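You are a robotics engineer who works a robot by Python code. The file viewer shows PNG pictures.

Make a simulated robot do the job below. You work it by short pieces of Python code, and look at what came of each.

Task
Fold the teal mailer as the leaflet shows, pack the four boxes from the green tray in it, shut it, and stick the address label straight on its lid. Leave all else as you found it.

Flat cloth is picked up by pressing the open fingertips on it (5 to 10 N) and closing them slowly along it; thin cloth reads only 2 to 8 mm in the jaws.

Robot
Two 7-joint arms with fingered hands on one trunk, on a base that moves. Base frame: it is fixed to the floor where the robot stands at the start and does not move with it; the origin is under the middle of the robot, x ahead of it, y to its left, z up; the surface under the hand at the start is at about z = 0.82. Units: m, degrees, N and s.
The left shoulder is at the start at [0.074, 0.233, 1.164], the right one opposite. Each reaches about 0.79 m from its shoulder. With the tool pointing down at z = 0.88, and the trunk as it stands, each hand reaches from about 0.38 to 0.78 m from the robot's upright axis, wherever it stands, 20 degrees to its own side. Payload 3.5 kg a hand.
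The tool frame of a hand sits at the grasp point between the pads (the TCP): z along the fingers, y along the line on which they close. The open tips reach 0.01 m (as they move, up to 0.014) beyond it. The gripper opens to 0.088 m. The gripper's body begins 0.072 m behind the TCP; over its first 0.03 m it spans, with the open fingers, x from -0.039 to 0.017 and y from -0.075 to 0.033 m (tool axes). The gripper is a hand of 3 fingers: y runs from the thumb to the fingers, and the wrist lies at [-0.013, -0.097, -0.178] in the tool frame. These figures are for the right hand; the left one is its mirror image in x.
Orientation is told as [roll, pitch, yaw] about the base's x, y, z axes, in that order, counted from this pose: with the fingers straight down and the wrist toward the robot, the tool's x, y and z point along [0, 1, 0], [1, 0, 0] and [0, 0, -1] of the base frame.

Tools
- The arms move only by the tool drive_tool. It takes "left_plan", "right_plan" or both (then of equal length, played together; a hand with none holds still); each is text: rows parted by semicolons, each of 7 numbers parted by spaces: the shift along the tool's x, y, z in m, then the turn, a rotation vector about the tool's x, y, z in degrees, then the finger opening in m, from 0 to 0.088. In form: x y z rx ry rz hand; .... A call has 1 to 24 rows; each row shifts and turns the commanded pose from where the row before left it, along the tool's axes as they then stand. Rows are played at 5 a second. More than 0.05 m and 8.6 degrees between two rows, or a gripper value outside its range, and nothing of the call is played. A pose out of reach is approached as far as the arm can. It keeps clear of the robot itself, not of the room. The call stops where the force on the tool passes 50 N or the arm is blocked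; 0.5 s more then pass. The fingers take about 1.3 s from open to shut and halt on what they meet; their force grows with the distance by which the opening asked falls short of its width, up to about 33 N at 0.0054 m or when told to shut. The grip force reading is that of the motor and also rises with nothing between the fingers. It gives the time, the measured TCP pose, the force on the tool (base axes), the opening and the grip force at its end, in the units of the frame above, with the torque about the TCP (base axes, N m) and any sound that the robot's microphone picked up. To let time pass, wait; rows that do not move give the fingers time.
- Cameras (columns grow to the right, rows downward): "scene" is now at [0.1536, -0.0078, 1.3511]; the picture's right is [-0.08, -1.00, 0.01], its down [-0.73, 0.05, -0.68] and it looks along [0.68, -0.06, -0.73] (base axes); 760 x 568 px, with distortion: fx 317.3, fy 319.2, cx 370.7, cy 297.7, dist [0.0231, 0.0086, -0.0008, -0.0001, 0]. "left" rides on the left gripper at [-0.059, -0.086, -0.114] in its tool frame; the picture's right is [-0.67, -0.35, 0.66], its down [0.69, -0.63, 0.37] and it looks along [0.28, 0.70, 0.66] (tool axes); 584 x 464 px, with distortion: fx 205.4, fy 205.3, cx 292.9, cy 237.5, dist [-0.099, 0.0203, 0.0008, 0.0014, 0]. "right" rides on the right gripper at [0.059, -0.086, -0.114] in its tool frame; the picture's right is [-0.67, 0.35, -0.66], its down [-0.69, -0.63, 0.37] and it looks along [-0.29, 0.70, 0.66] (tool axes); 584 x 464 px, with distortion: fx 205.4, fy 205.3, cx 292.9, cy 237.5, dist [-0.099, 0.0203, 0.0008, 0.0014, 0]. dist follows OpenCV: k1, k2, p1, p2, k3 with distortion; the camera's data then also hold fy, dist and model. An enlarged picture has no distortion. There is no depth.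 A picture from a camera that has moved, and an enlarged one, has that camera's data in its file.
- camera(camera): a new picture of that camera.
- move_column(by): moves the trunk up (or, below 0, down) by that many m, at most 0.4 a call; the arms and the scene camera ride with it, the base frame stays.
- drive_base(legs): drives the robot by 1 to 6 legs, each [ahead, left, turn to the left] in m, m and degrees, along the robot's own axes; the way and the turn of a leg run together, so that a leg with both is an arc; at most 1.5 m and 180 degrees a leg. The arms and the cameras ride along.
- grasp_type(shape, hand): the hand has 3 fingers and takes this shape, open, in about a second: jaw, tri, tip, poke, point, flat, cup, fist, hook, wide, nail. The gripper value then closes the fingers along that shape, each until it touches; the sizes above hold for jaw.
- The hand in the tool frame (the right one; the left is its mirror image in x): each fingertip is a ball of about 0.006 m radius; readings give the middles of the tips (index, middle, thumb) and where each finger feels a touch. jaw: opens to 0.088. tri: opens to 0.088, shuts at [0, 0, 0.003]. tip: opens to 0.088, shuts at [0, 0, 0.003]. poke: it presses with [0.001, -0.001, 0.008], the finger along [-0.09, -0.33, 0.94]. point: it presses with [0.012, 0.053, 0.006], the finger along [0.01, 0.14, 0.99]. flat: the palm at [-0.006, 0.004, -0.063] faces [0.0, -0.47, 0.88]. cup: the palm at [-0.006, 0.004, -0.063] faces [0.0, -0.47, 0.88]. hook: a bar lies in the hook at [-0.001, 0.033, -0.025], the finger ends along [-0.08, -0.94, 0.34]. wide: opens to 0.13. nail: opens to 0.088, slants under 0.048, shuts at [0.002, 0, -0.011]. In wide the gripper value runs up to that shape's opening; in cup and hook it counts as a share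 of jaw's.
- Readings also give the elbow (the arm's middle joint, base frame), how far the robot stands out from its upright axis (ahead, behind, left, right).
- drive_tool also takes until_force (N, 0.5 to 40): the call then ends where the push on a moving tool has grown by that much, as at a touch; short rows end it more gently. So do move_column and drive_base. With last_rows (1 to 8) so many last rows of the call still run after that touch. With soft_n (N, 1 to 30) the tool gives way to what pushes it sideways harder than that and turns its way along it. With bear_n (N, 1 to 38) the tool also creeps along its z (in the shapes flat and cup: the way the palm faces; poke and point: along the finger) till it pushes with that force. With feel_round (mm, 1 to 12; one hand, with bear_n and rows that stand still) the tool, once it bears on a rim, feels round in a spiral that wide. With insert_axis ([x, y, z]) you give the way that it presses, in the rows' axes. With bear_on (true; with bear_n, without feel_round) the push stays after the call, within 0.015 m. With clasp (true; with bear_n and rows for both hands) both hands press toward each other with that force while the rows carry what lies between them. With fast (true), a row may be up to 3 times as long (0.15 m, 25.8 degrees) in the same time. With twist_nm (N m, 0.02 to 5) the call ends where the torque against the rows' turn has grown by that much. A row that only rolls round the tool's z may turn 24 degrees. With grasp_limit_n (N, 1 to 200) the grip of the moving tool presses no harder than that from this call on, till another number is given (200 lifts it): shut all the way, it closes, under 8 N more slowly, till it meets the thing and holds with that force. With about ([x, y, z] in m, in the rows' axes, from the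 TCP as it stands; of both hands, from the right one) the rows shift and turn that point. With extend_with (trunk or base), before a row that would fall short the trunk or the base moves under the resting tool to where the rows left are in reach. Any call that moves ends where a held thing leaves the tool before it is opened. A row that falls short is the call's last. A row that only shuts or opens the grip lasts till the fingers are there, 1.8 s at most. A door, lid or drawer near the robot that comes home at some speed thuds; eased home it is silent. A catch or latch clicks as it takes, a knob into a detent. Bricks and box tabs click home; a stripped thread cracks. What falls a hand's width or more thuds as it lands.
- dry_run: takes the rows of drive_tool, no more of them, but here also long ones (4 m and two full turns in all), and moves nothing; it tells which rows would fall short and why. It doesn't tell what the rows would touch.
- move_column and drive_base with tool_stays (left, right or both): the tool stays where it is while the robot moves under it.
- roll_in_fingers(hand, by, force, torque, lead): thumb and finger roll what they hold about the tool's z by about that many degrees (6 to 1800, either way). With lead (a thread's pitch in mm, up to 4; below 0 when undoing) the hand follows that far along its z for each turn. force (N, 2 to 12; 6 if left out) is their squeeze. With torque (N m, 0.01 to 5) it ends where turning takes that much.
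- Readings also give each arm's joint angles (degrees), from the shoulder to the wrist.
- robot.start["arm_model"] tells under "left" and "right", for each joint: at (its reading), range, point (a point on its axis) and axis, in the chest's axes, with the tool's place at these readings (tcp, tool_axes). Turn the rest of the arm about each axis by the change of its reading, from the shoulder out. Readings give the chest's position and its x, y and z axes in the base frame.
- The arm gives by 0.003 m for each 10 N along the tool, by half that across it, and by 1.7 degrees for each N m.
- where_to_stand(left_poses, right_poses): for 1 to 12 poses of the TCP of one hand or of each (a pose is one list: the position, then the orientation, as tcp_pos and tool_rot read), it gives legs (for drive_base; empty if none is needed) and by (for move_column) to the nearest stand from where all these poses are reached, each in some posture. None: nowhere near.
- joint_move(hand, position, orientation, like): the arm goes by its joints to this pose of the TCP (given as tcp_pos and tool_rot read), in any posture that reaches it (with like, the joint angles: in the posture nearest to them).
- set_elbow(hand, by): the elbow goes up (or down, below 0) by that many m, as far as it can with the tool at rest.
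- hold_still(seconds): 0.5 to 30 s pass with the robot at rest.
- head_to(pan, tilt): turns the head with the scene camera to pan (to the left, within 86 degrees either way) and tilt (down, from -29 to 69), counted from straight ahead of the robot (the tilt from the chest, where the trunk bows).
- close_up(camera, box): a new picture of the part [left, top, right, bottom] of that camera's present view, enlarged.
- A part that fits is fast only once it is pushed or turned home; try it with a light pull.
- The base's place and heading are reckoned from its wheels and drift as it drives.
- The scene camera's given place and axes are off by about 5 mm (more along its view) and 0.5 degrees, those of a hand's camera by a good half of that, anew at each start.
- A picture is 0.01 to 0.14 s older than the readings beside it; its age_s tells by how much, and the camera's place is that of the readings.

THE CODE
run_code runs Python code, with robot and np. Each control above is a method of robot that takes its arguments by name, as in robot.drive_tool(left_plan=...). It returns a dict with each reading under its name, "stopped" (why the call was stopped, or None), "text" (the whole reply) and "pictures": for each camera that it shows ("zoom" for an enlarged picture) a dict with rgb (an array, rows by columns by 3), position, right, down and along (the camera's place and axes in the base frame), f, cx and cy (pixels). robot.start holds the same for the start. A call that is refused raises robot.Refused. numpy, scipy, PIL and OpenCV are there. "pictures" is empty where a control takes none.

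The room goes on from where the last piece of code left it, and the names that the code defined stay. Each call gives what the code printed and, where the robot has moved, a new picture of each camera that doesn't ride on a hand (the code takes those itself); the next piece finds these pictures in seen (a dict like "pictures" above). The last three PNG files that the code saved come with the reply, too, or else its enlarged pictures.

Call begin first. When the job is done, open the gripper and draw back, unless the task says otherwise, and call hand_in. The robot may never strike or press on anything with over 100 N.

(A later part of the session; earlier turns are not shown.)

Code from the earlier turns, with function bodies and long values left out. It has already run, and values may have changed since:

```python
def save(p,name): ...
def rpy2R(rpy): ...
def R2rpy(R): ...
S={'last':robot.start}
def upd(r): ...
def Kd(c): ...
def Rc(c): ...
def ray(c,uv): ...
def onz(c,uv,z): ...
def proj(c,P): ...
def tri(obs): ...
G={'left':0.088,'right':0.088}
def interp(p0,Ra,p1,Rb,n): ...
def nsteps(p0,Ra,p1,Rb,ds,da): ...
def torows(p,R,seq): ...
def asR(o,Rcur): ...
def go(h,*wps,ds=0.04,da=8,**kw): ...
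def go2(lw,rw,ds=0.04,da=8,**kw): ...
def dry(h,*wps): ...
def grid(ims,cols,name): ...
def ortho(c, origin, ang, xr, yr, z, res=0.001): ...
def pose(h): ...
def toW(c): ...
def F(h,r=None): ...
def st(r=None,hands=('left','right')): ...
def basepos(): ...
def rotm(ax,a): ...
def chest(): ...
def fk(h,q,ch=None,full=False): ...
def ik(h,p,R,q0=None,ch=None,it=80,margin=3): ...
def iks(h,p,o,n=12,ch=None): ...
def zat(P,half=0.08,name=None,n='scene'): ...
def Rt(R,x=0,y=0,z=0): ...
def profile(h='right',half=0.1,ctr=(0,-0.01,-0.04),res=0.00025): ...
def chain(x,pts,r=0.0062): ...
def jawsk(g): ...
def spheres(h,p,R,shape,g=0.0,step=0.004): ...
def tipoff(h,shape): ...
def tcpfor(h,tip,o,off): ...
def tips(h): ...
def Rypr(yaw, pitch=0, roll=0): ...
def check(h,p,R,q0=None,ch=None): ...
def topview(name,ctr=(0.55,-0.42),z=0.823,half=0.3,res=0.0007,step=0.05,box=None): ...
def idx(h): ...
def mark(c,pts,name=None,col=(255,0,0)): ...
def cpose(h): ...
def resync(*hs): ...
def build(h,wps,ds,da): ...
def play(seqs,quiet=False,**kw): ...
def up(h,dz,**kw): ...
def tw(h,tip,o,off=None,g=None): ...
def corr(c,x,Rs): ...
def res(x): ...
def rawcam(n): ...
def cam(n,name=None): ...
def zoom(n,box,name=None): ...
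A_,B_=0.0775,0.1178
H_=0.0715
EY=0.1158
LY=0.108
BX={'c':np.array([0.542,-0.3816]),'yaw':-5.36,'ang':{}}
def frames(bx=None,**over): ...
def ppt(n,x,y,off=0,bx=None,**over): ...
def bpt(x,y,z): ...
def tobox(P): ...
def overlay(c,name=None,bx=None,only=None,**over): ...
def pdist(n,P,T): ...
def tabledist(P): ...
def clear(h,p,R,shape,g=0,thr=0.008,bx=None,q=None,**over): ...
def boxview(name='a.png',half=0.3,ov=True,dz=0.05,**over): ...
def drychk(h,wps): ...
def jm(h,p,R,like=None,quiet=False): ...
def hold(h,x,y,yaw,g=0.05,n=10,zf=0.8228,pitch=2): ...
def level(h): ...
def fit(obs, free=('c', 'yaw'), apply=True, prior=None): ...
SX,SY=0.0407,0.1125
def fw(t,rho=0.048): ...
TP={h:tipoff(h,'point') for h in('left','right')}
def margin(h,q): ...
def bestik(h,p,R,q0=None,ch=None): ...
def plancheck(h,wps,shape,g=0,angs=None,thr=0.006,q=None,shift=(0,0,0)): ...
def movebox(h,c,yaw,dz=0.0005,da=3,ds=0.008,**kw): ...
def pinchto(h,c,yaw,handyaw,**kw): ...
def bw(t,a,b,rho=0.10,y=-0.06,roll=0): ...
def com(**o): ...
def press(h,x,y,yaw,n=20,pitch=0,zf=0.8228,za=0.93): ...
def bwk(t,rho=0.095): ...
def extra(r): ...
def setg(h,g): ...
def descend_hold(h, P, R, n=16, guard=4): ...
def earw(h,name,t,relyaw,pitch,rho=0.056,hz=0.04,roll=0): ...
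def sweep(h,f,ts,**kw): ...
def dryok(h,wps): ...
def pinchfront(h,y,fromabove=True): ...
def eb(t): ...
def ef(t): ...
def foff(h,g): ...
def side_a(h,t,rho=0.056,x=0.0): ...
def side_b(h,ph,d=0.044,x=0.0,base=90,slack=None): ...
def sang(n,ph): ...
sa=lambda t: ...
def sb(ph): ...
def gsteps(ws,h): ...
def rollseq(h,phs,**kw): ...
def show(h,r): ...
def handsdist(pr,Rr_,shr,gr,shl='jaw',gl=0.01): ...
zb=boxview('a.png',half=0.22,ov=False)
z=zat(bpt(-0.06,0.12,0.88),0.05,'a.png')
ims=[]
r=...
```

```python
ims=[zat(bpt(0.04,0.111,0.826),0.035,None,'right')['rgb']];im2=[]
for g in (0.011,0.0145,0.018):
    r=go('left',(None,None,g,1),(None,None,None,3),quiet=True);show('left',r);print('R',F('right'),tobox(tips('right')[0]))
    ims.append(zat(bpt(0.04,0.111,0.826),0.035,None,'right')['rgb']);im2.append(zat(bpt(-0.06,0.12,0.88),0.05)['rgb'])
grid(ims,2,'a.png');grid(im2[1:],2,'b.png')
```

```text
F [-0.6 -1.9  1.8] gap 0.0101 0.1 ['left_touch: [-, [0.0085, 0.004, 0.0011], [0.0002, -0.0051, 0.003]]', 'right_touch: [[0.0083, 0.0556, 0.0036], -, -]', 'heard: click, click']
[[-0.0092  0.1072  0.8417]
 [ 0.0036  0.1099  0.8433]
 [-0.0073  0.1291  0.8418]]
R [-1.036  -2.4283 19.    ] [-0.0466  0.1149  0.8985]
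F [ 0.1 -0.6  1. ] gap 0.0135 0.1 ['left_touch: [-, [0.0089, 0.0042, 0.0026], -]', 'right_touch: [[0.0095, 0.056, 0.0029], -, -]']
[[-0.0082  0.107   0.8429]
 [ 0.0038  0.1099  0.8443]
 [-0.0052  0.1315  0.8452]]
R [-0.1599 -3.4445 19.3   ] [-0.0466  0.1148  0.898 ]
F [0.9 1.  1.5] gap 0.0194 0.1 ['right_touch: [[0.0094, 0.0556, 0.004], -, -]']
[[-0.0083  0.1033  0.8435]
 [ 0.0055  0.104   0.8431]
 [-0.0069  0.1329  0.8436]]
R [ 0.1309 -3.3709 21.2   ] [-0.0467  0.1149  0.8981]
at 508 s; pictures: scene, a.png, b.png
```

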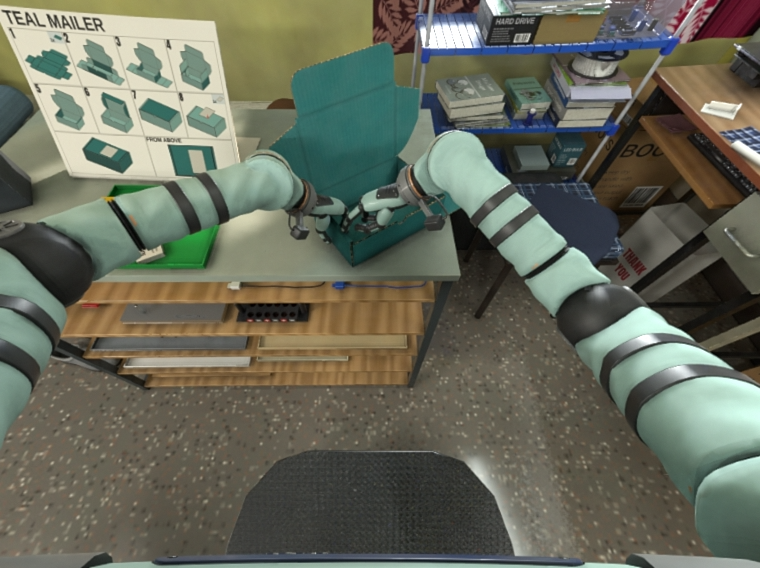

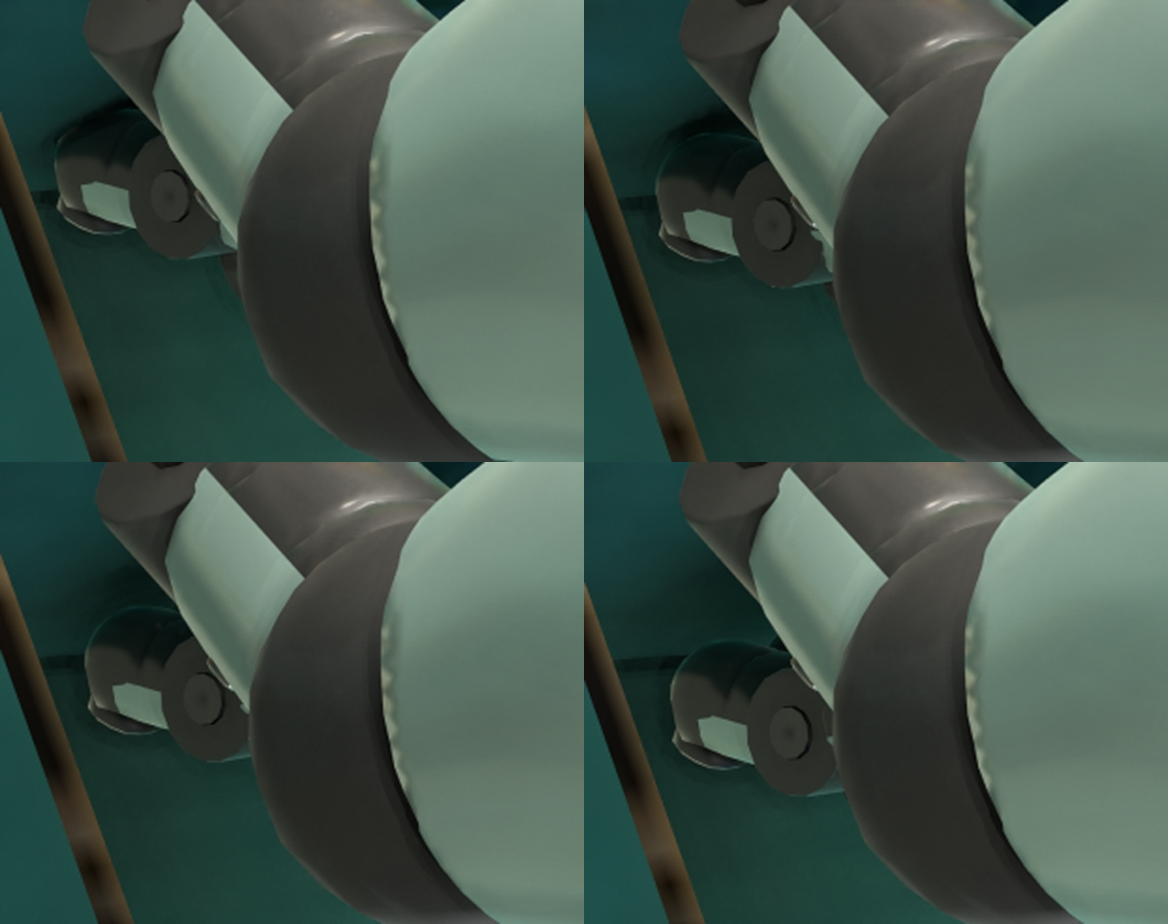

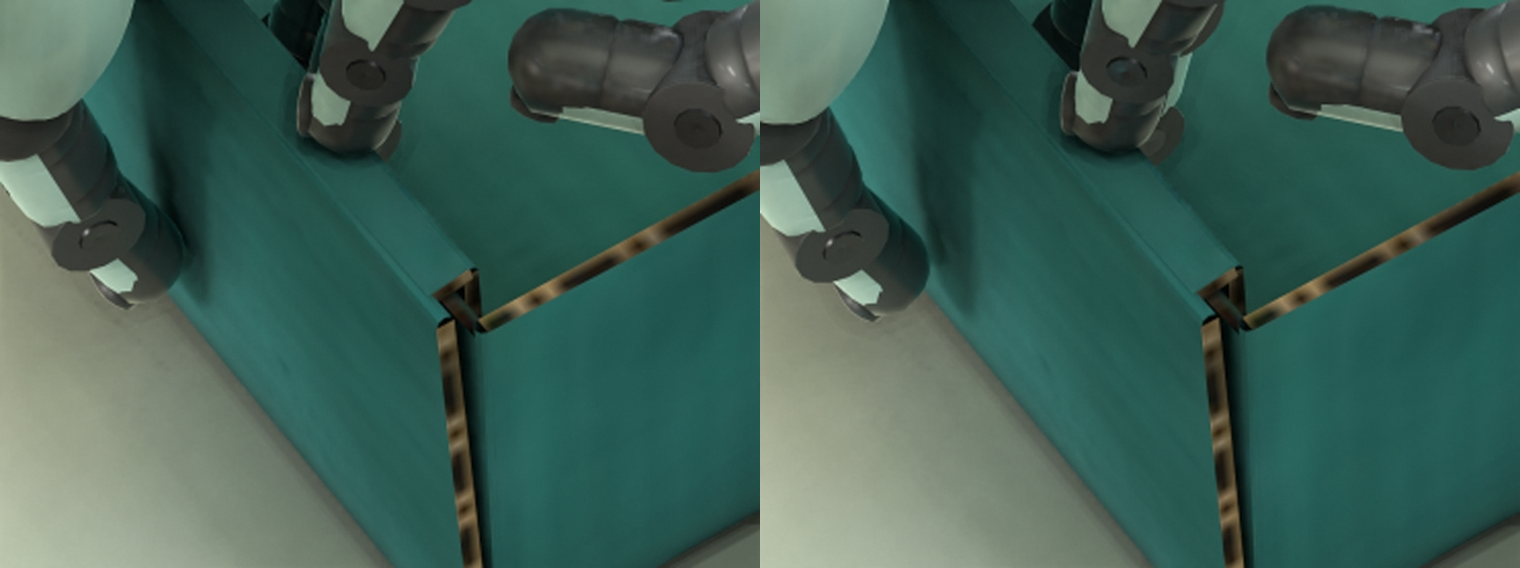

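```python
resync('right');r=up('right',0.03,ds=0.006,quiet=True);show('right',r)
r=go('left',(None,None,0.04,1),(None,None,None,3),grasp_limit_n=200,quiet=True);show('left',r)
r=go('right',tw('right',bpt(-0.10,-0.04,0.98),None),quiet=True)
resync('left');r=up('left',0.09,ds=0.02,quiet=True);show('left',r)
r=go('left',([0.32,-0.18,0.98],None),quiet=True)
zb=boxview('a.png',half=0.22,ov=False);zat(bpt(0,0.11,0.85),0.1,'b.png','right');
```

```text
F [ 0.6  0.2 -0.3] gap 0.0 0.0 []
[[-0.0478  0.1166  0.9173]
 [-0.0789  0.0594  0.9592]
 [-0.069   0.1     0.9376]]
F [ 0.8 -0.1 -0.3] gap 0.0401 0.0 []
[[-0.0074  0.0922  0.8419]
 [ 0.0052  0.093   0.841 ]
 [-0.0077  0.1454  0.8424]]
F [-0.6  1.   0. ] gap 0.0401 0.1 []
[[-0.0084  0.0907  0.9325]
 [ 0.0043  0.0916  0.9316]
 [-0.0086  0.1439  0.933 ]]
at 517 s; pictures: scene, a.png, b.png
```

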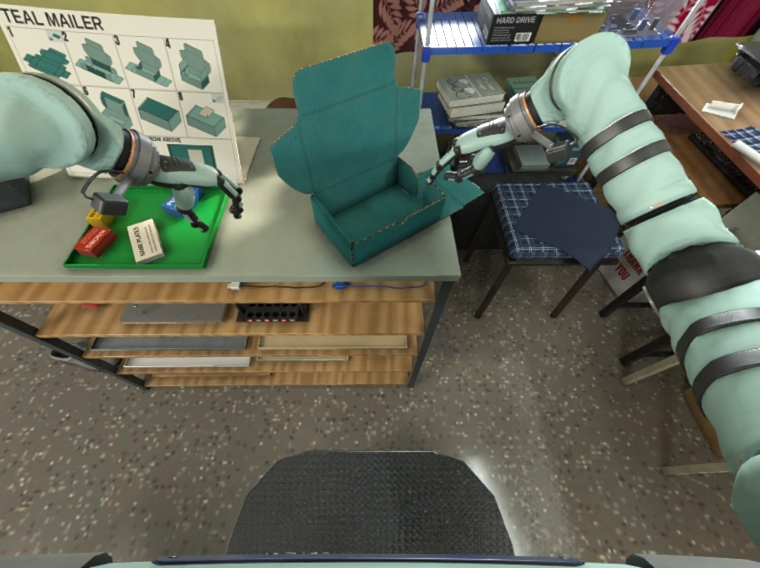

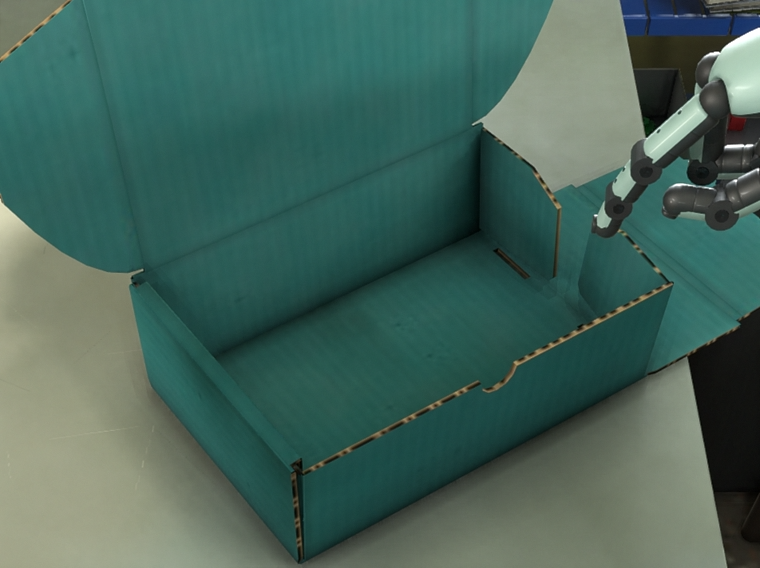

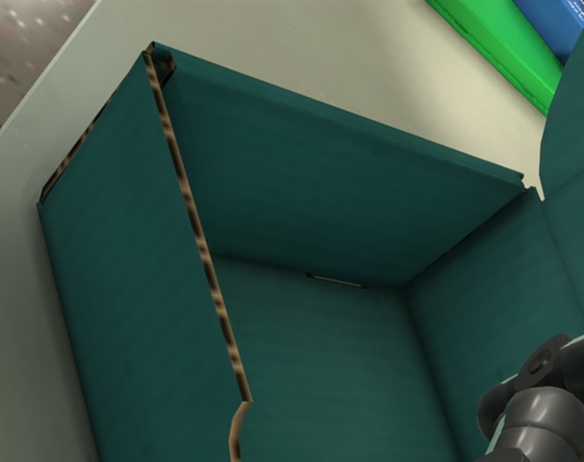

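```python
fit([(zb,'front',-A_-H_,EY,(304,471),-0.001),(zb,'front',-A_-H_,-EY,(670,285),-0.001),(zb,'floor',SX,-SY,(511,263),0.001),(zb,'back',A_+H_,-EY,(481,125)),(zb,'back',A_+H_,EY,(137,275)),(zb,'wingL',A_+H_+0.122,LY+0.062,(0,61)),(zb,'earBR',A_+H_-0.018,-EY-0.073,(559,208)),(zb,'earFR',-A_-H_+0.018,-EY-0.073,(598,229))],('c','yaw','front','back','lid','earBR','earFR'))
r=upd(robot.grasp_type(shape='jaw',hand='right'));G['right']=0.088
r=upd(robot.drive_base(legs=[[0,-0.07,0]]));resync();print(basepos(),extra(r))
pinchfront('right',-0.03)
r=pinchto('right',(0.455,-0.47),0,-6)
BX['c']=np.array([0.455,-0.47]);BX['yaw']=0
setg('right',0.034);r=up('right',0.07,quiet=True)
r=go('right',([0.30,-0.76,0.98],Rypr(35,10)),quiet=True)
zb=boxview('a.png',half=0.25,ov=False)
```

```text
fit [ 0.4827 -0.4393] 33.4 {'front': np.float64(87.5), 'back': np.float64(84.1), 'lid': np.float64(3.0), 'earBR': np.float64(94.1), 'earFR': np.float64(83.9), 'earBL': 89, 'earFL': 88, 'outL': 90, 'spL': 90.0, 'inL': 90.0} res [ -1.6  -2.2   3.9  -1.4   5.6  -0.5   6.   -3.    0.   -3.9 -11.8  11.   -0.   -0.   -1.3  -3.6]
(array([-0.19  , -0.4908,  0.    ]), -0.10000000000000142) []
['left_mean force: [0.04, 0.01, 0.05]', 'right_mean force: [-0.09, -0.25, 0.23]', 'right_touch: [[0.0053, 0.0009, 0.0039], [-0.0094, 0.0005, 0.0027], [0.0, -0.0031, 0.0024]]']
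right p [ 0.4322 -0.5081  0.862 ] rot [ 0.  -0.3 33.6] F [0.3 0.7 0. ] gap 0.0 gf 33.1 q [64, 22, -42, 71, 64, -75, 36]
[[-0.077  -0.0255  0.8601]
 [-0.0753 -0.0382  0.8599]
 [-0.0867 -0.0299  0.8599]]
['right_touch: [[0.0039, -0.0021, 0.0036], [-0.0099, 0.0029, 0.0057], [-0.0006, -0.0025, 0.0019]]']
right p [ 0.3751 -0.4986  0.8617] rot [ 0.  -0.1 -5.8] F [-0.2  0.3  0.9] gap 0.0 gf 33.4 q [56, 13, -41, 86, 46, -112, 95]
at 538 s; pictures: scene, a.png
```

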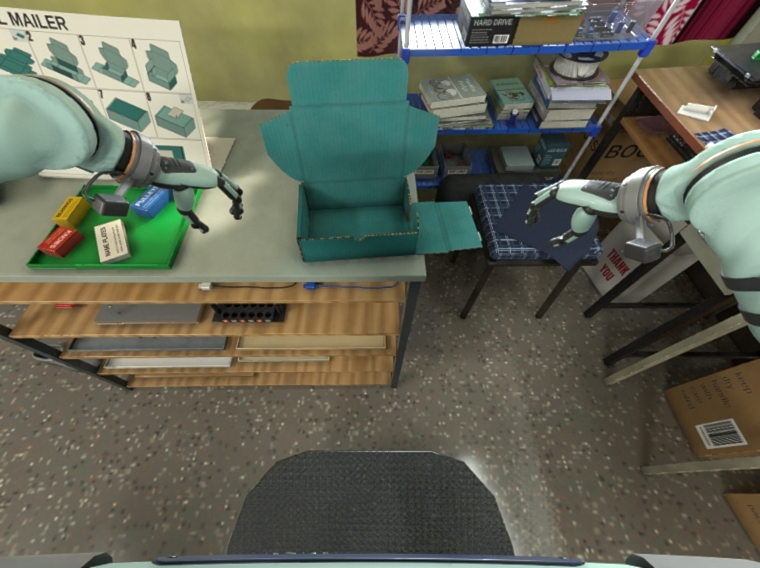

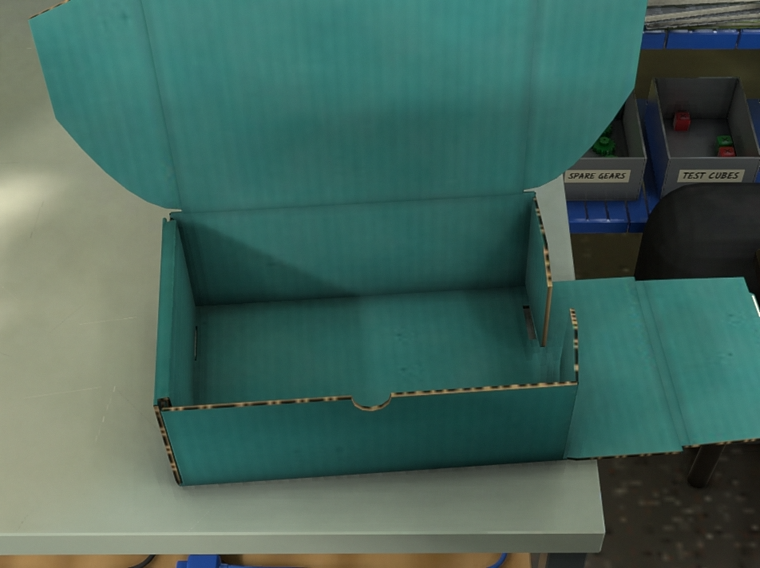

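```python
fit([(zb,'front',-A_-H_,EY,(163,409),-0.001),(zb,'front',-A_-H_,-EY,(576,383),-0.001),(zb,'floor',SX,-SY,(530,323),0.001),(zb,'floor',-0.0795,EY,(183,485),-0.001),(zb,'floor',-0.0795,-EY,(565,459),-0.001),(zb,'back',A_+H_,-EY,(535,191)),(zb,'back',A_+H_,EY,(171,211)),(zb,'wingL',A_+H_+0.122,LY+0.062,(30,19)),(zb,'earBR',A_+H_-0.018,-EY-0.073,(550,285)),(zb,'earFR',-A_-H_+0.018,-EY-0.073,(573,310))],('c','yaw','front','back','lid','earBR','earFR'))
r=go('left',(bpt(-0.08,0.08,0.96),Rypr(-10)),quiet=True)
pinchfront('left',0.03)
r=pinchto('left',(0.445,-0.485),-22,-30)
r=pinchto('left',(0.443,-0.49),-42,-48)
BX['c']=np.array([0.443,-0.49]);BX['yaw']=-42
setg('left',0.034)
zb=boxview('a.png',half=0.25,ov=False)
```

```text
fit [ 0.4514 -0.4602] 4.9 {'front': np.float64(86.9), 'back': np.float64(84.7), 'lid': np.float64(1.6), 'earBR': np.float64(90.5), 'earFR': np.float64(81.3), 'earBL': 89, 'earFL': 88, 'outL': 90, 'spL': 90.0, 'inL': 90.0} res [-1.  -0.3  0.8 -0.2  0.3 -0.9  1.1  0.9 -1.8  1.7  0.6  0.   0.6  0.1 -0.6 -0.1 -0.  -0.1  0.1 -1.3]
['left_mean force: [-0.08, 0.12, -0.02]', 'left_touch: [[-0.0046, 0.0001, 0.0035], [0.0082, 0.0003, 0.0022], [0.0002, -0.0031, 0.0019]]', 'right_mean force: [0.1, 0.07, -0.03]']
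left p [ 0.3686 -0.4382  0.861 ] rot [-0.  -0.2  4.8] F [-1.2 -0.3  0.4] gap 0.0 gf 33.4 q [80, 37, -80, 94, 66, -89, 115]
[[-0.0781  0.0244  0.8584]
 [-0.0777  0.0382  0.8583]
 [-0.0863  0.0293  0.8592]]
['left_touch: [[-0.0063, 0.0023, 0.0039], [0.0094, -0.0022, 0.0017], [-0.0021, -0.0031, 0.0017]]']
left p [ 0.3817 -0.4262  0.8607] rot [ -0.3   0.1 -29.9] F [0.3 0.5 0. ] gap 0.0 gf 33.2 q [78, 45, -79, 92, 69, -56, 61]
['left_touch: [[-0.0054, 0.0024, 0.0039], [0.0102, -0.003, 0.0013], [-0.0008, -0.0024, 0.0018]]']
left p [ 0.4203 -0.4179  0.8606] rot [ -0.5   0.  -48.1] F [-0.1  1.  -0.1] gap 0.0 gf 33.4 q [79, 42, -77, 75, 96, -47, 13]
at 552 s; pictures: scene, a.png
```

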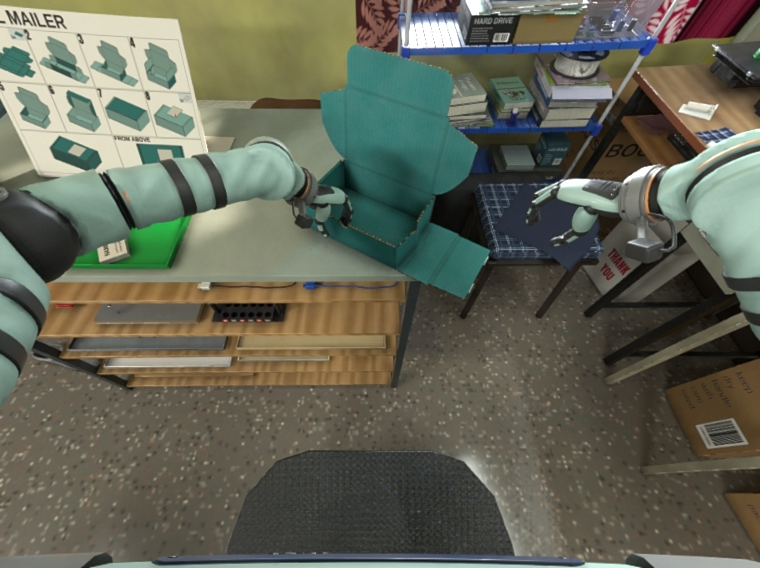

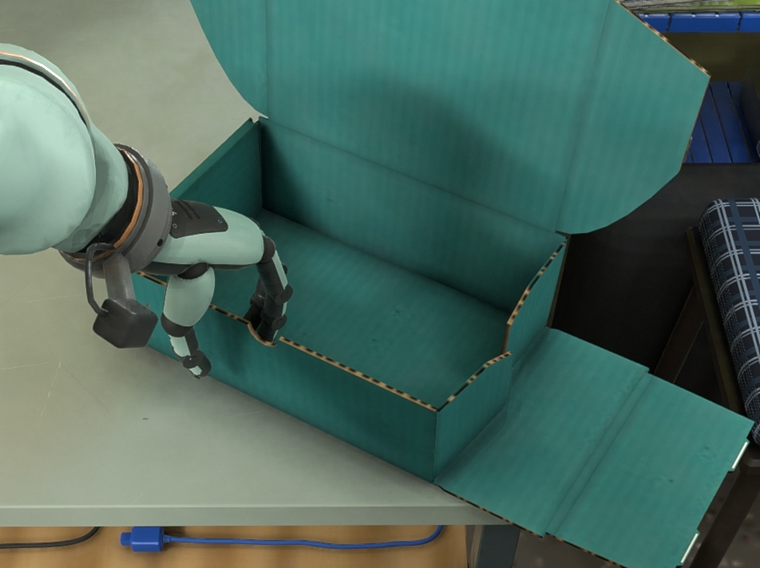

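```python
fit([(zb,'front',-A_-H_,-EY,(438,411),-0.001),(zb,'floor',-0.0795,-EY,(434,482),-0.001),(zb,'back',A_+H_,-EY,(567,234)),(zb,'back',A_+H_,EY,(262,116)),(zb,'wingR',A_+H_+0.122,-LY-0.062,(709,75)),(zb,'outR',A_,-B_-0.0735,(649,368)),(zb,'outR',-A_,-B_-0.0735,(543,536)),(zb,'earBR',A_+H_-0.018,-EY-0.073,(509,324)),(zb,'earFR',-A_-H_+0.018,-EY-0.073,(510,354))],('c','yaw','front','back','lid','earBR','earFR'))
print(bpt(0,-0.174,0),bpt(-0.045,-0.113,0),tobox(tips('left')))
Rh=Rypr(BX['yaw'],-3)
r=go('left',(bpt(-0.078,0.028,0.86),Rh),ds=0.008,da=3,quiet=True);print(tobox(tips('left')))
r=descend_hold('left',bpt(-0.078,0.028,0.828),Rh)
setg('right',0.088)
plancheck('right',[side_a('right',t) for t in (-15,0,20,45,70,90)],'jaw',0.088,angs=[{'outR':max(0,t)} for t in (-15,0,20,45,70,90)],q=S['last']['right_joint angles'])
Ra=side_a('right',0)[1];fo=foff('right',0.088)
w=[tw('right',bpt(0,-0.31,0.85),Ra,fo),tw('right',bpt(0,-0.30,0.782),Ra,fo),tw('right',bpt(0,-0.176,0.782),Ra,fo)]
print(dryok('right',w+[side_a('right',t) for t in (0,45,90)]+[side_b('right',p)[:2] for p in (0,90,180)]))
```

```text
fit [ 0.4718 -0.4829] -31.5 {'front': np.float64(86.6), 'back': np.float64(85.1), 'lid': np.float64(0.8), 'earBR': np.float64(90.5), 'earFR': np.float64(81.7), 'earBL': 89, 'earFL': 88, 'outL': 90, 'spL': 90.0, 'inL': 90.0} res [-0.8 -0.7 -1.5  1.6  0.4  1.4 -0.9 -0.   0.2  0.1  0.3  0.7  0.7 -0.7  0.3 -0.8  1.2 -2. ]
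[ 0.3808 -0.6312  0.    ] [ 0.3743 -0.5557  0.    ] [[-0.0568  0.0174  0.8579]
 [-0.0549  0.0305  0.8577]
 [-0.1013  0.0355  0.8586]]
[[-0.0552  0.0236  0.856 ]
 [-0.0572  0.0367  0.856 ]
 [-0.1029  0.0281  0.859 ]]
["stopped in row 4 (left hand): the force on the tool changed by as much as was asked; the commanded pose now lies on the row's line, as far along as the tool got"]
['left_mean force: [1.7, 0.74, 14.42]', 'left_still pressing with: 16', 'left_touch: [[-0.0091, 0.0226, 0.0102], [0.0084, 0.02, 0.009], -]', 'right_mean force: [0.02, -0.07, -0.06]']
left p [ 0.4216 -0.4185  0.8329] rot [ -0.1   2.  -31.3] F [ 0.4  0.8 16.3] gap 0.0347 gf 0.1 q [80, 39, -83, 75, 78, -47, 45]
[[-0.0543  0.0239  0.8288]
 [-0.0547  0.0376  0.8295]
 [-0.1008  0.0287  0.8316]]
0 e0.000 [38, 12, 16, 27, 146, -96, -96] elb [ 0.05 -0.78  0.91] ['middle-outR -0', 'middle-spR -2', 'middle-inR -4', 'palm-inR 6']
1 e0.000 [34, 12, 15, 38, 145, -92, -92] elb [ 0.03 -0.78  0.9 ] ['index-outR -3', 'middle-outR -7', 'index-spR -4', 'middle-spR -3', 'index-inR -8', 'middle-inR -7', 'palm-inR -8']
2 e0.000 [28, 13, 11, 55, 137, -82, -84] elb [ 0.   -0.79  0.89] ['index-outR 1', 'middle-outR -7', 'index-spR 1', 'middle-spR -7', 'index-inR 3', 'middle-inR -7']
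3 e0.000 [25, 20, 1, 75, 120, -68, -66] elb [-0.01 -0.82  0.89] ['index-outR 1', 'middle-outR -4', 'index-spR 4', 'middle-spR -3', 'middle-inR -3']
4 e0.000 [29, 29, -9, 85, 103, -63, -41] elb [ 0.01 -0.86  0.91] ['index-outR 1', 'middle-outR -1', 'middle-spR -1', 'middle-inR 1']
5 e0.000 [37, 33, -17, 87, 94, -66, -24] elb [ 0.04 -0.87  0.94] ['index-outR 1', 'middle-outR 0', 'middle-spR 2', 'middle-inR 5', 'index-earFR -6', 'middle-earBR 3']
right hand would fall short: row 3 (row 3: the arm is stretched; short by 0.009 m and 0.0 degrees; another posture of the arm reaches the last pose; with extend_with the robot looks for a place from which the rows are in reach)
right fingertips at the last pose, as now bent (base frame): [[0.287, -0.624, 0.851], [0.298, -0.633, 0.85], [0.22, -0.697, 0.852]]
False
at 564 s; pictures: scene
```

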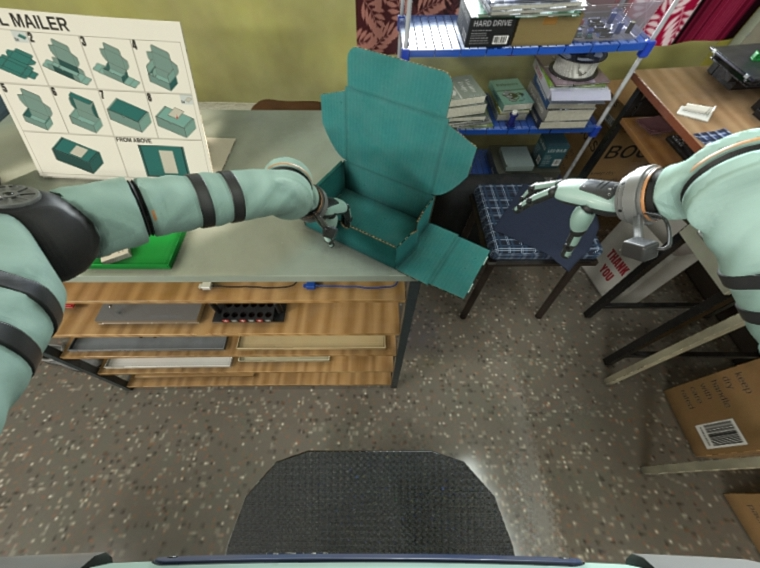

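```python
def side_a(h,t,rho=0.058,x=0.0):
    n=h[0].upper();s=1 if n=='L' else -1
    pit=np.interp(t,[0,25,60,90],[62,56,38,22]);ry=np.interp(t,[0,30,75],[72,75,90])
    return tw(h,ppt('out'+n,x,s*(B_+rho),-0.0076,**{'out'+n:t}),Rypr(-s*ry+BX['yaw'],pit),foff(h,0.088),0.088)
Ra=side_a('right',0)[1]
w=[tw('right',bpt(-0.03,-0.31,0.85),Ra,fo),tw('right',bpt(-0.03,-0.30,0.782),Ra,fo),tw('right',bpt(0,-0.178,0.784),Ra,fo)]
assert dryok('right',w+[side_a('right',t) for t in (0,45,90)]+[side_b('right',p)[:2] for p in (0,90,180)])
r=go('right',*w,ds=0.025);assert r['ok']
sa=lambda t:side_a('right',t)
sweep('right',sa,[-15,-8,0,8,16,24,32,40]);print(F('left'))
za=boxview('a.png',half=0.22,outR=40)
sweep('right',sa,[48,56,64,72,80,86]);print(F('left'))
zb=boxview('b.png',half=0.22,outR=88)
```

```text
['left_still pressing with: 16', 'left_touch: [[-0.0082, 0.0242, 0.0104], [0.0088, 0.0228, 0.0102], -]']
right p [ 0.3572 -0.6513  0.7398] rot [ -0.  -61.9  40.7] F [-0.4 -0.4 -0.1] gap 0.081 gf 0.1 q [20, 2, 19, 59, 131, -69, -100]
40 F [-0.1 -0.8 -2.6] [None, [-0.0079, 0.0616, -0.0112], None] [-0.0062 -0.1671  0.853 ] [17, 21, -4, 86, 111, -46, -66]
[-0.7534  0.5314 17.    ]
86 F [-0.5 -1.   0.1] [None, [-0.0088, 0.0605, -0.0079], None] [-0.0079 -0.1309  0.878 ] [36, 38, -22, 88, 98, -58, -27]
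[ 0.6763  0.9963 16.7   ]
at 578 s; pictures: scene, a.png, b.png
```

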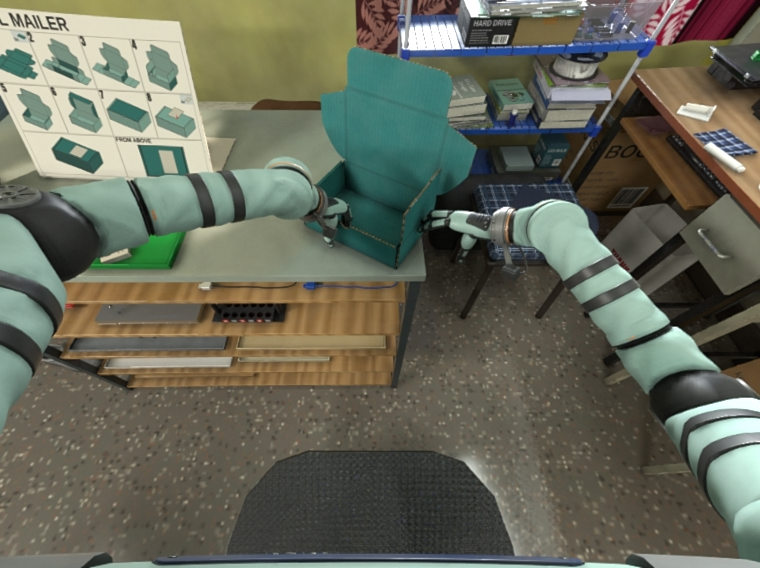

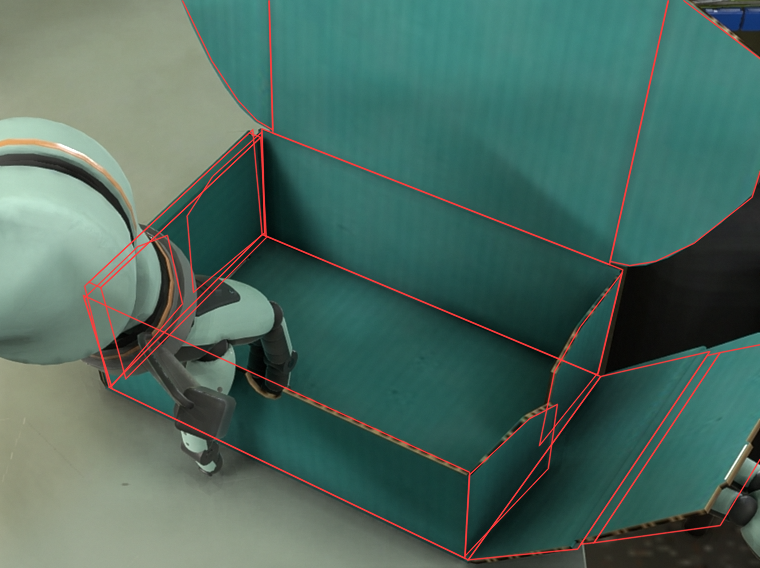

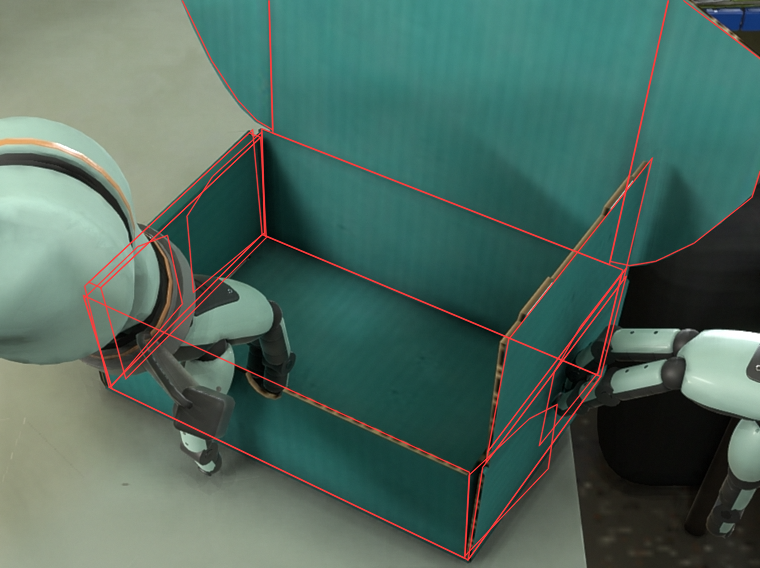

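```python
BX['ang'].update(outR=90,earFR=89)
w=side_b('right',0);p0=bpt(0,-B_-0.0125,0.94)
r=go('right',tw('right',p0,w[1],fo),ds=0.008,quiet=True)
r=go('right',tw('right',p0,w[1],foff('right',0.074),0.074)+(3,),quiet=True)
r=rollseq('right',[0,8,16,24,32,40,48]);assert r['ok']
r=rollseq('right',[56,64,72,80,88,96]);assert r['ok']
za=boxview('a.png',half=0.2,**sang('R',96))
r=rollseq('right',[104,112,120,128,136])
zb=boxview('b.png',half=0.2,**sang('R',136))
```

```text
48 F [-1.  -1.7  0.9] [[0.0081, 0.0486, 0.0082], None, None] gap 0.0724 0.0 []
[[-0.0071 -0.0863  0.9373]
 [ 0.0073 -0.0866  0.9371]
 [-0.0018 -0.1687  0.9086]]
96 F [ 0.2 -1.8  2.9] [None, [-0.0076, 0.0336, 0.0102], None] gap 0.0566 0.2 []
[[-0.0087 -0.0668  0.9018]
 [ 0.0058 -0.0662  0.9018]
 [-0.0023 -0.1335  0.8821]]
136 F [-0.1  0.4  3.4] [[0.0046, 0.0182, 0.0061], None, [-0.0006, -0.0201, 0.003]] gap 0.0365 0.0 []
[[-0.0073 -0.0771  0.8709]
 [ 0.0063 -0.0734  0.8732]
 [-0.0018 -0.1227  0.8647]]
at 586 s; pictures: scene, a.png, b.png
```

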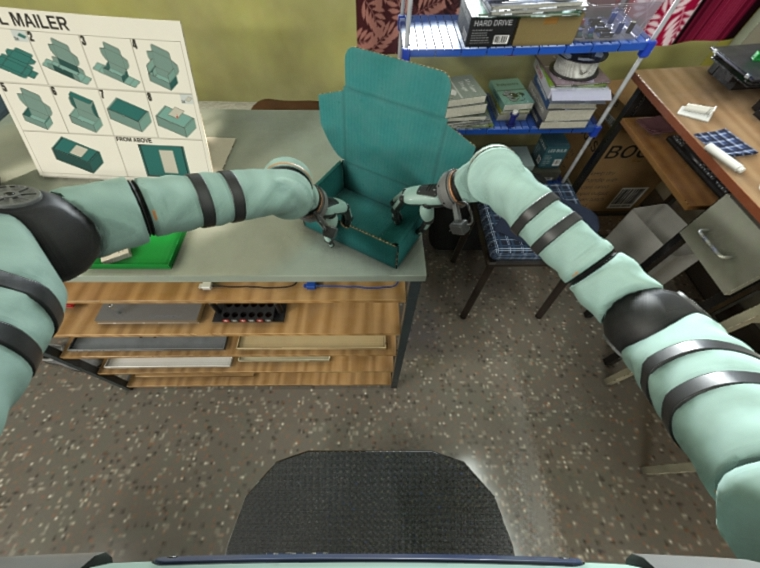

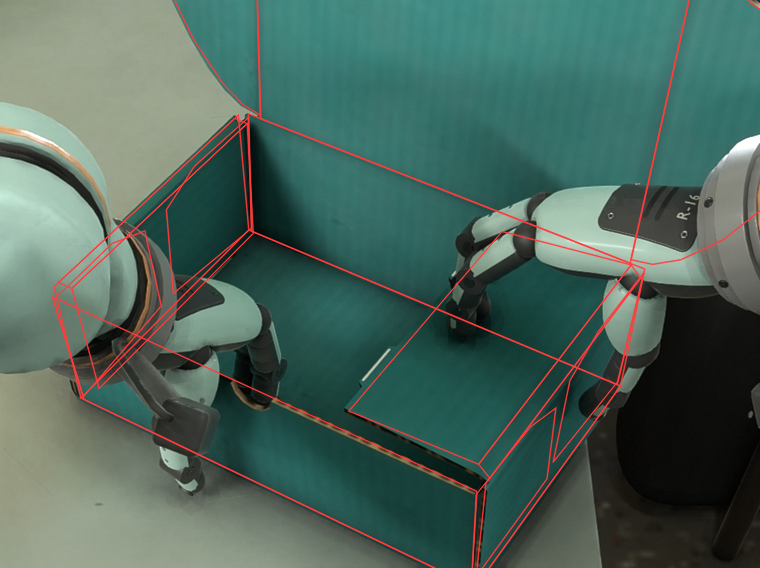

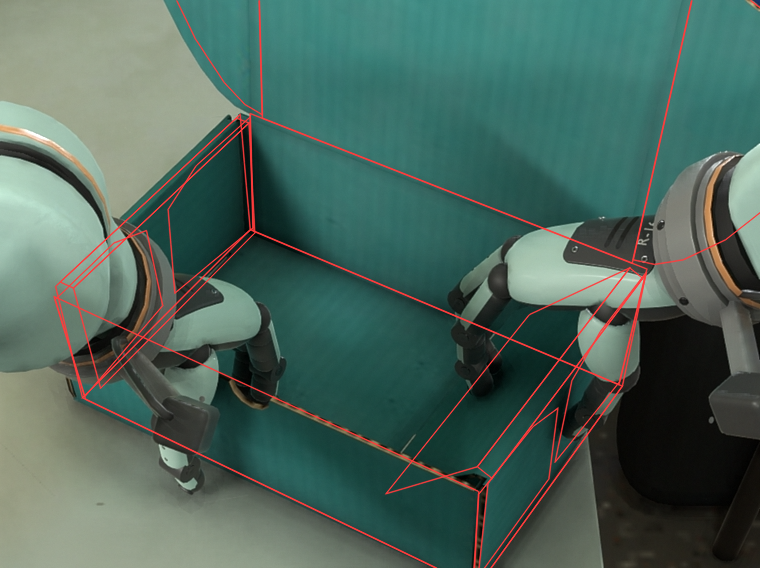

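```python
Rp=Rypr(90+BX['yaw'],0)
for g,y,z,pit in ((0.033,-0.102,0.862,5),(0.027,-0.106,0.855,3),(0.021,-0.110,0.850,0)):
    r=go('right',(bpt(0.003,y,z),Rypr(90+BX['yaw'],pit),g,2),(None,None,None,1),quiet=True);show('right',r)
    assert np.linalg.norm(F('right'))<14
r=go('right',(bpt(0.003,-0.113,0.849),Rp,0.0,1),(None,None,None,4),quiet=True,grasp_limit_n=14);show('right',r)
zb=boxview('a.png',half=0.2,**sang('R',180));zat(bpt(0.02,-0.11,0.83),0.07,'b.png','left');
```

```text
F [-4.2 -2.6  5.3] gap 0.0312 4.9 ['left_touch: [[-0.0075, 0.0238, 0.0094], [0.007, 0.0224, 0.0102], -]', 'right_touch: [[0.0051, 0.0155, 0.0044], -, [0.0006, -0.0162, 0.0033]]']
[[-0.0054 -0.0849  0.8613]
 [ 0.0091 -0.0823  0.862 ]
 [ 0.0006 -0.1239  0.8584]]
F [-2.3 -1.9  4.5] gap 0.0245 2.7 ['left_touch: [[-0.0079, 0.0248, 0.0098], [0.0062, 0.0218, 0.0107], -]', 'right_touch: [[0.005, 0.0116, 0.0042], -, [-0.0002, -0.0117, 0.002]]']
[[-0.0022 -0.0908  0.8536]
 [ 0.0121 -0.0876  0.8553]
 [ 0.0026 -0.1217  0.8528]]
F [-0.4  0.5  6.3] gap 0.0206 5.7 ['left_touch: [[-0.0085, 0.0245, 0.0101], [0.0082, 0.0217, 0.0107], -]', 'right_touch: [[0.0051, 0.0123, 0.0022], [-0.009, 0.0124, 0.0029], [-0.0015, -0.0108, 0.002]]']
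[[-0.0029 -0.0945  0.8505]
 [ 0.0105 -0.0937  0.8496]
 [ 0.0034 -0.1234  0.8504]]
F [4.6 3.2 7.9] gap 0.0223 14.3 ['left_touch: [[-0.008, 0.0245, 0.011], [0.0077, 0.0216, 0.0098], -]', 'right_touch: [[0.0048, 0.0129, 0.0031], [-0.0103, 0.0134, 0.0028], [-0.0002, -0.0088, 0.0013]]']
[[-0.0033 -0.0936  0.8486]
 [ 0.0111 -0.0917  0.8496]
 [ 0.0024 -0.1213  0.8511]]
at 591 s; pictures: scene, a.png, b.png
```

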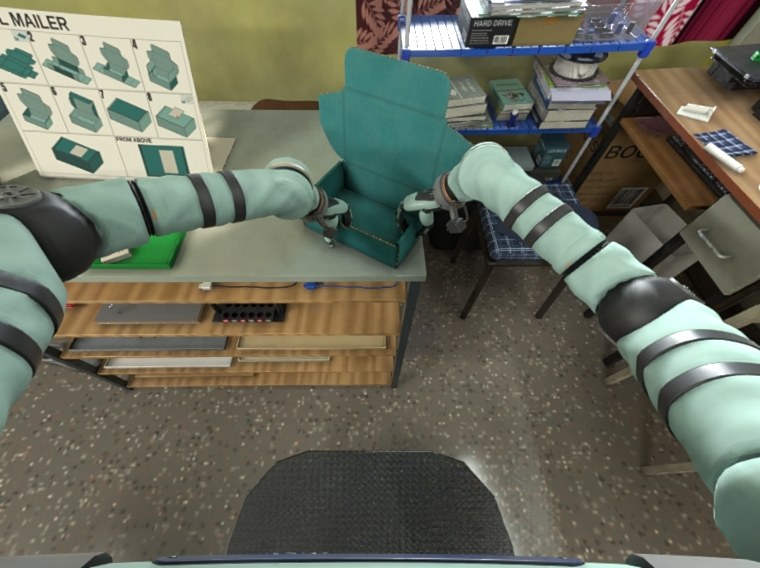

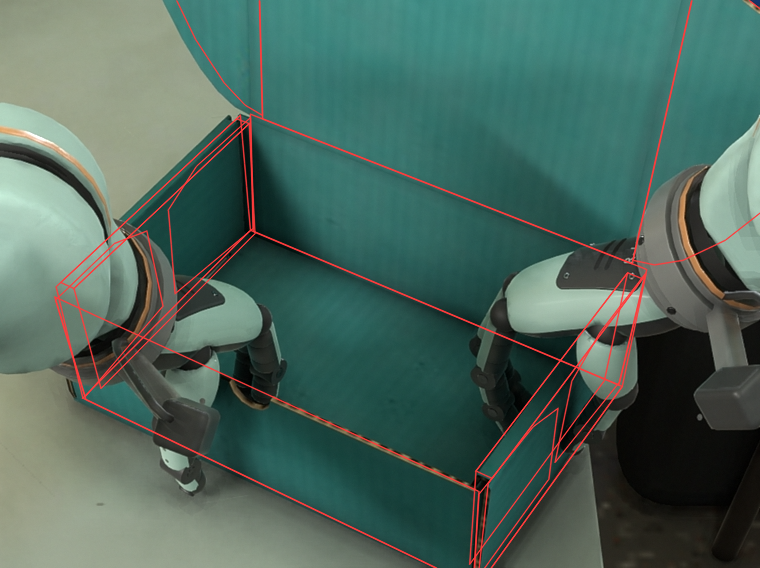

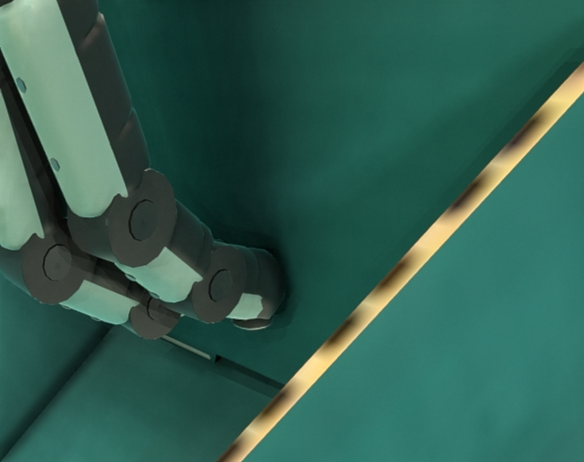

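```python
for g in (0.015,0.0115,0.008):
    r=go('right',(None,None,g,1),(None,None,None,5),quiet=True,grasp_limit_n=200);show('right',r)
    if 'click' in r['text']: break
zat(bpt(0.02,-0.11,0.83),0.07,'b.png','left');z=zat(bpt(-0.06,-0.115,0.88),0.05,'a.png')
```

```text
F [ 0.  -1.7 -0.5] gap 0.0137 0.0 ['left_touch: [[-0.0076, 0.0243, 0.01], [0.0081, 0.0225, 0.0107], -]', 'right_touch: [-, -, [-0.001, -0.0063, 0.0017]]', 'heard: click, click, click, click']
[[-0.0043 -0.098   0.8513]
 [ 0.0109 -0.0949  0.8498]
 [ 0.0032 -0.1225  0.8515]]
at 594 s; pictures: scene, b.png, a.png
```

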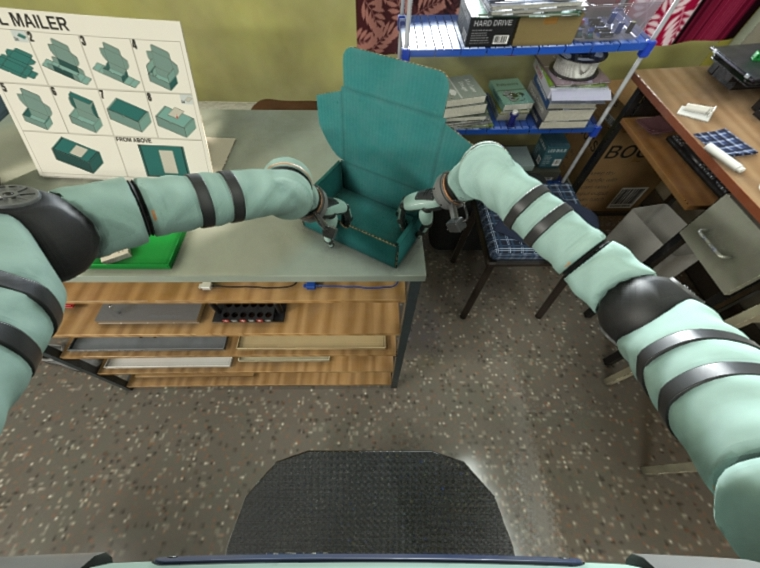

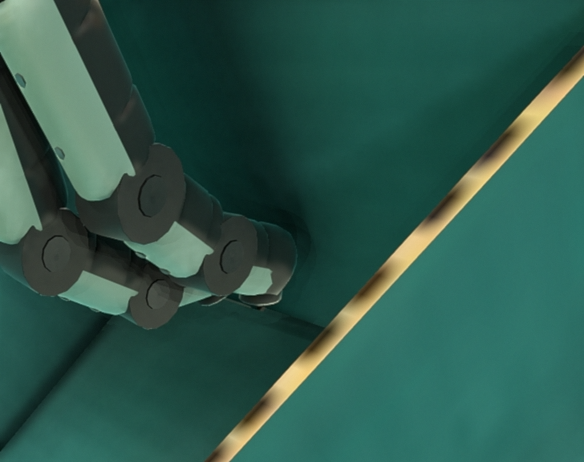

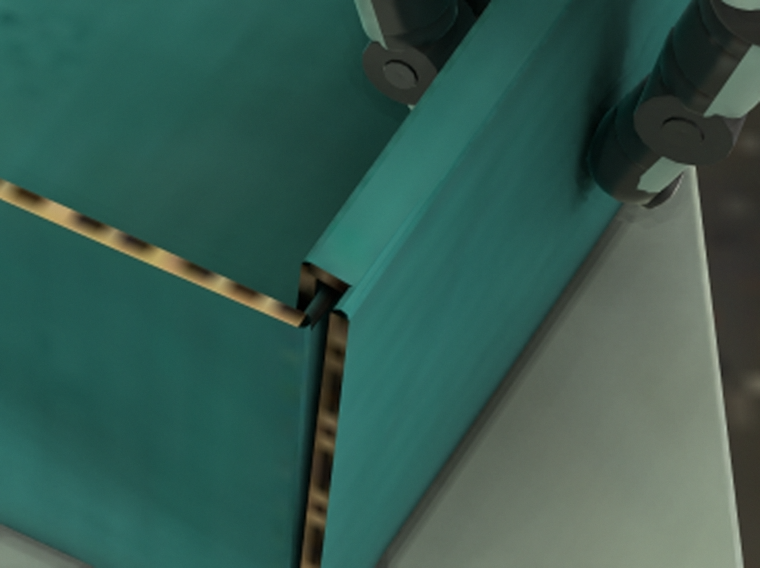

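```python
r=go('right',(None,None,0.04,1),(None,None,None,3),quiet=True);show('right',r)
resync('right');r=up('right',0.09,ds=0.02,quiet=True);show('right',r)
r=go('right',(bpt(-0.02,-0.22,0.98),None),quiet=True)
resync('left');r=up('left',0.10,ds=0.02,quiet=True);show('left',r)
zat(bpt(0.0,-0.112,0.835),0.08,'b.png','left')
zat(bpt(0.0,0.112,0.835),0.08,'c.png','right')
r=go('left',([0.33,-0.2,1.0],Rypr(-30)),quiet=True)
zb=boxview('a.png',half=0.22,ov=False)
```

```text
F [-0.7 -0.7 -0.7] gap 0.0394 0.0 ['left_touch: [[-0.0086, 0.025, 0.0107], [0.0064, 0.0225, 0.0104], -]']
[[-0.003  -0.0825  0.8495]
 [ 0.0106 -0.0824  0.8501]
 [ 0.0018 -0.1352  0.851 ]]
F [0.1 0.  0.1] gap 0.0394 0.1 ['left_touch: [[-0.0086, 0.0239, 0.0104], [0.0078, 0.0216, 0.0098], -]']
[[-0.0028 -0.0852  0.9358]
 [ 0.0108 -0.0851  0.9364]
 [ 0.002  -0.1379  0.9373]]
F [ 0.2 -0.5 -0.7] gap 0.0353 0.2 []
[[-0.0526  0.0215  0.9222]
 [-0.0524  0.0354  0.9225]
 [-0.1001  0.0266  0.926 ]]
at 602 s; pictures: scene, b.png, c.png, a.png
```

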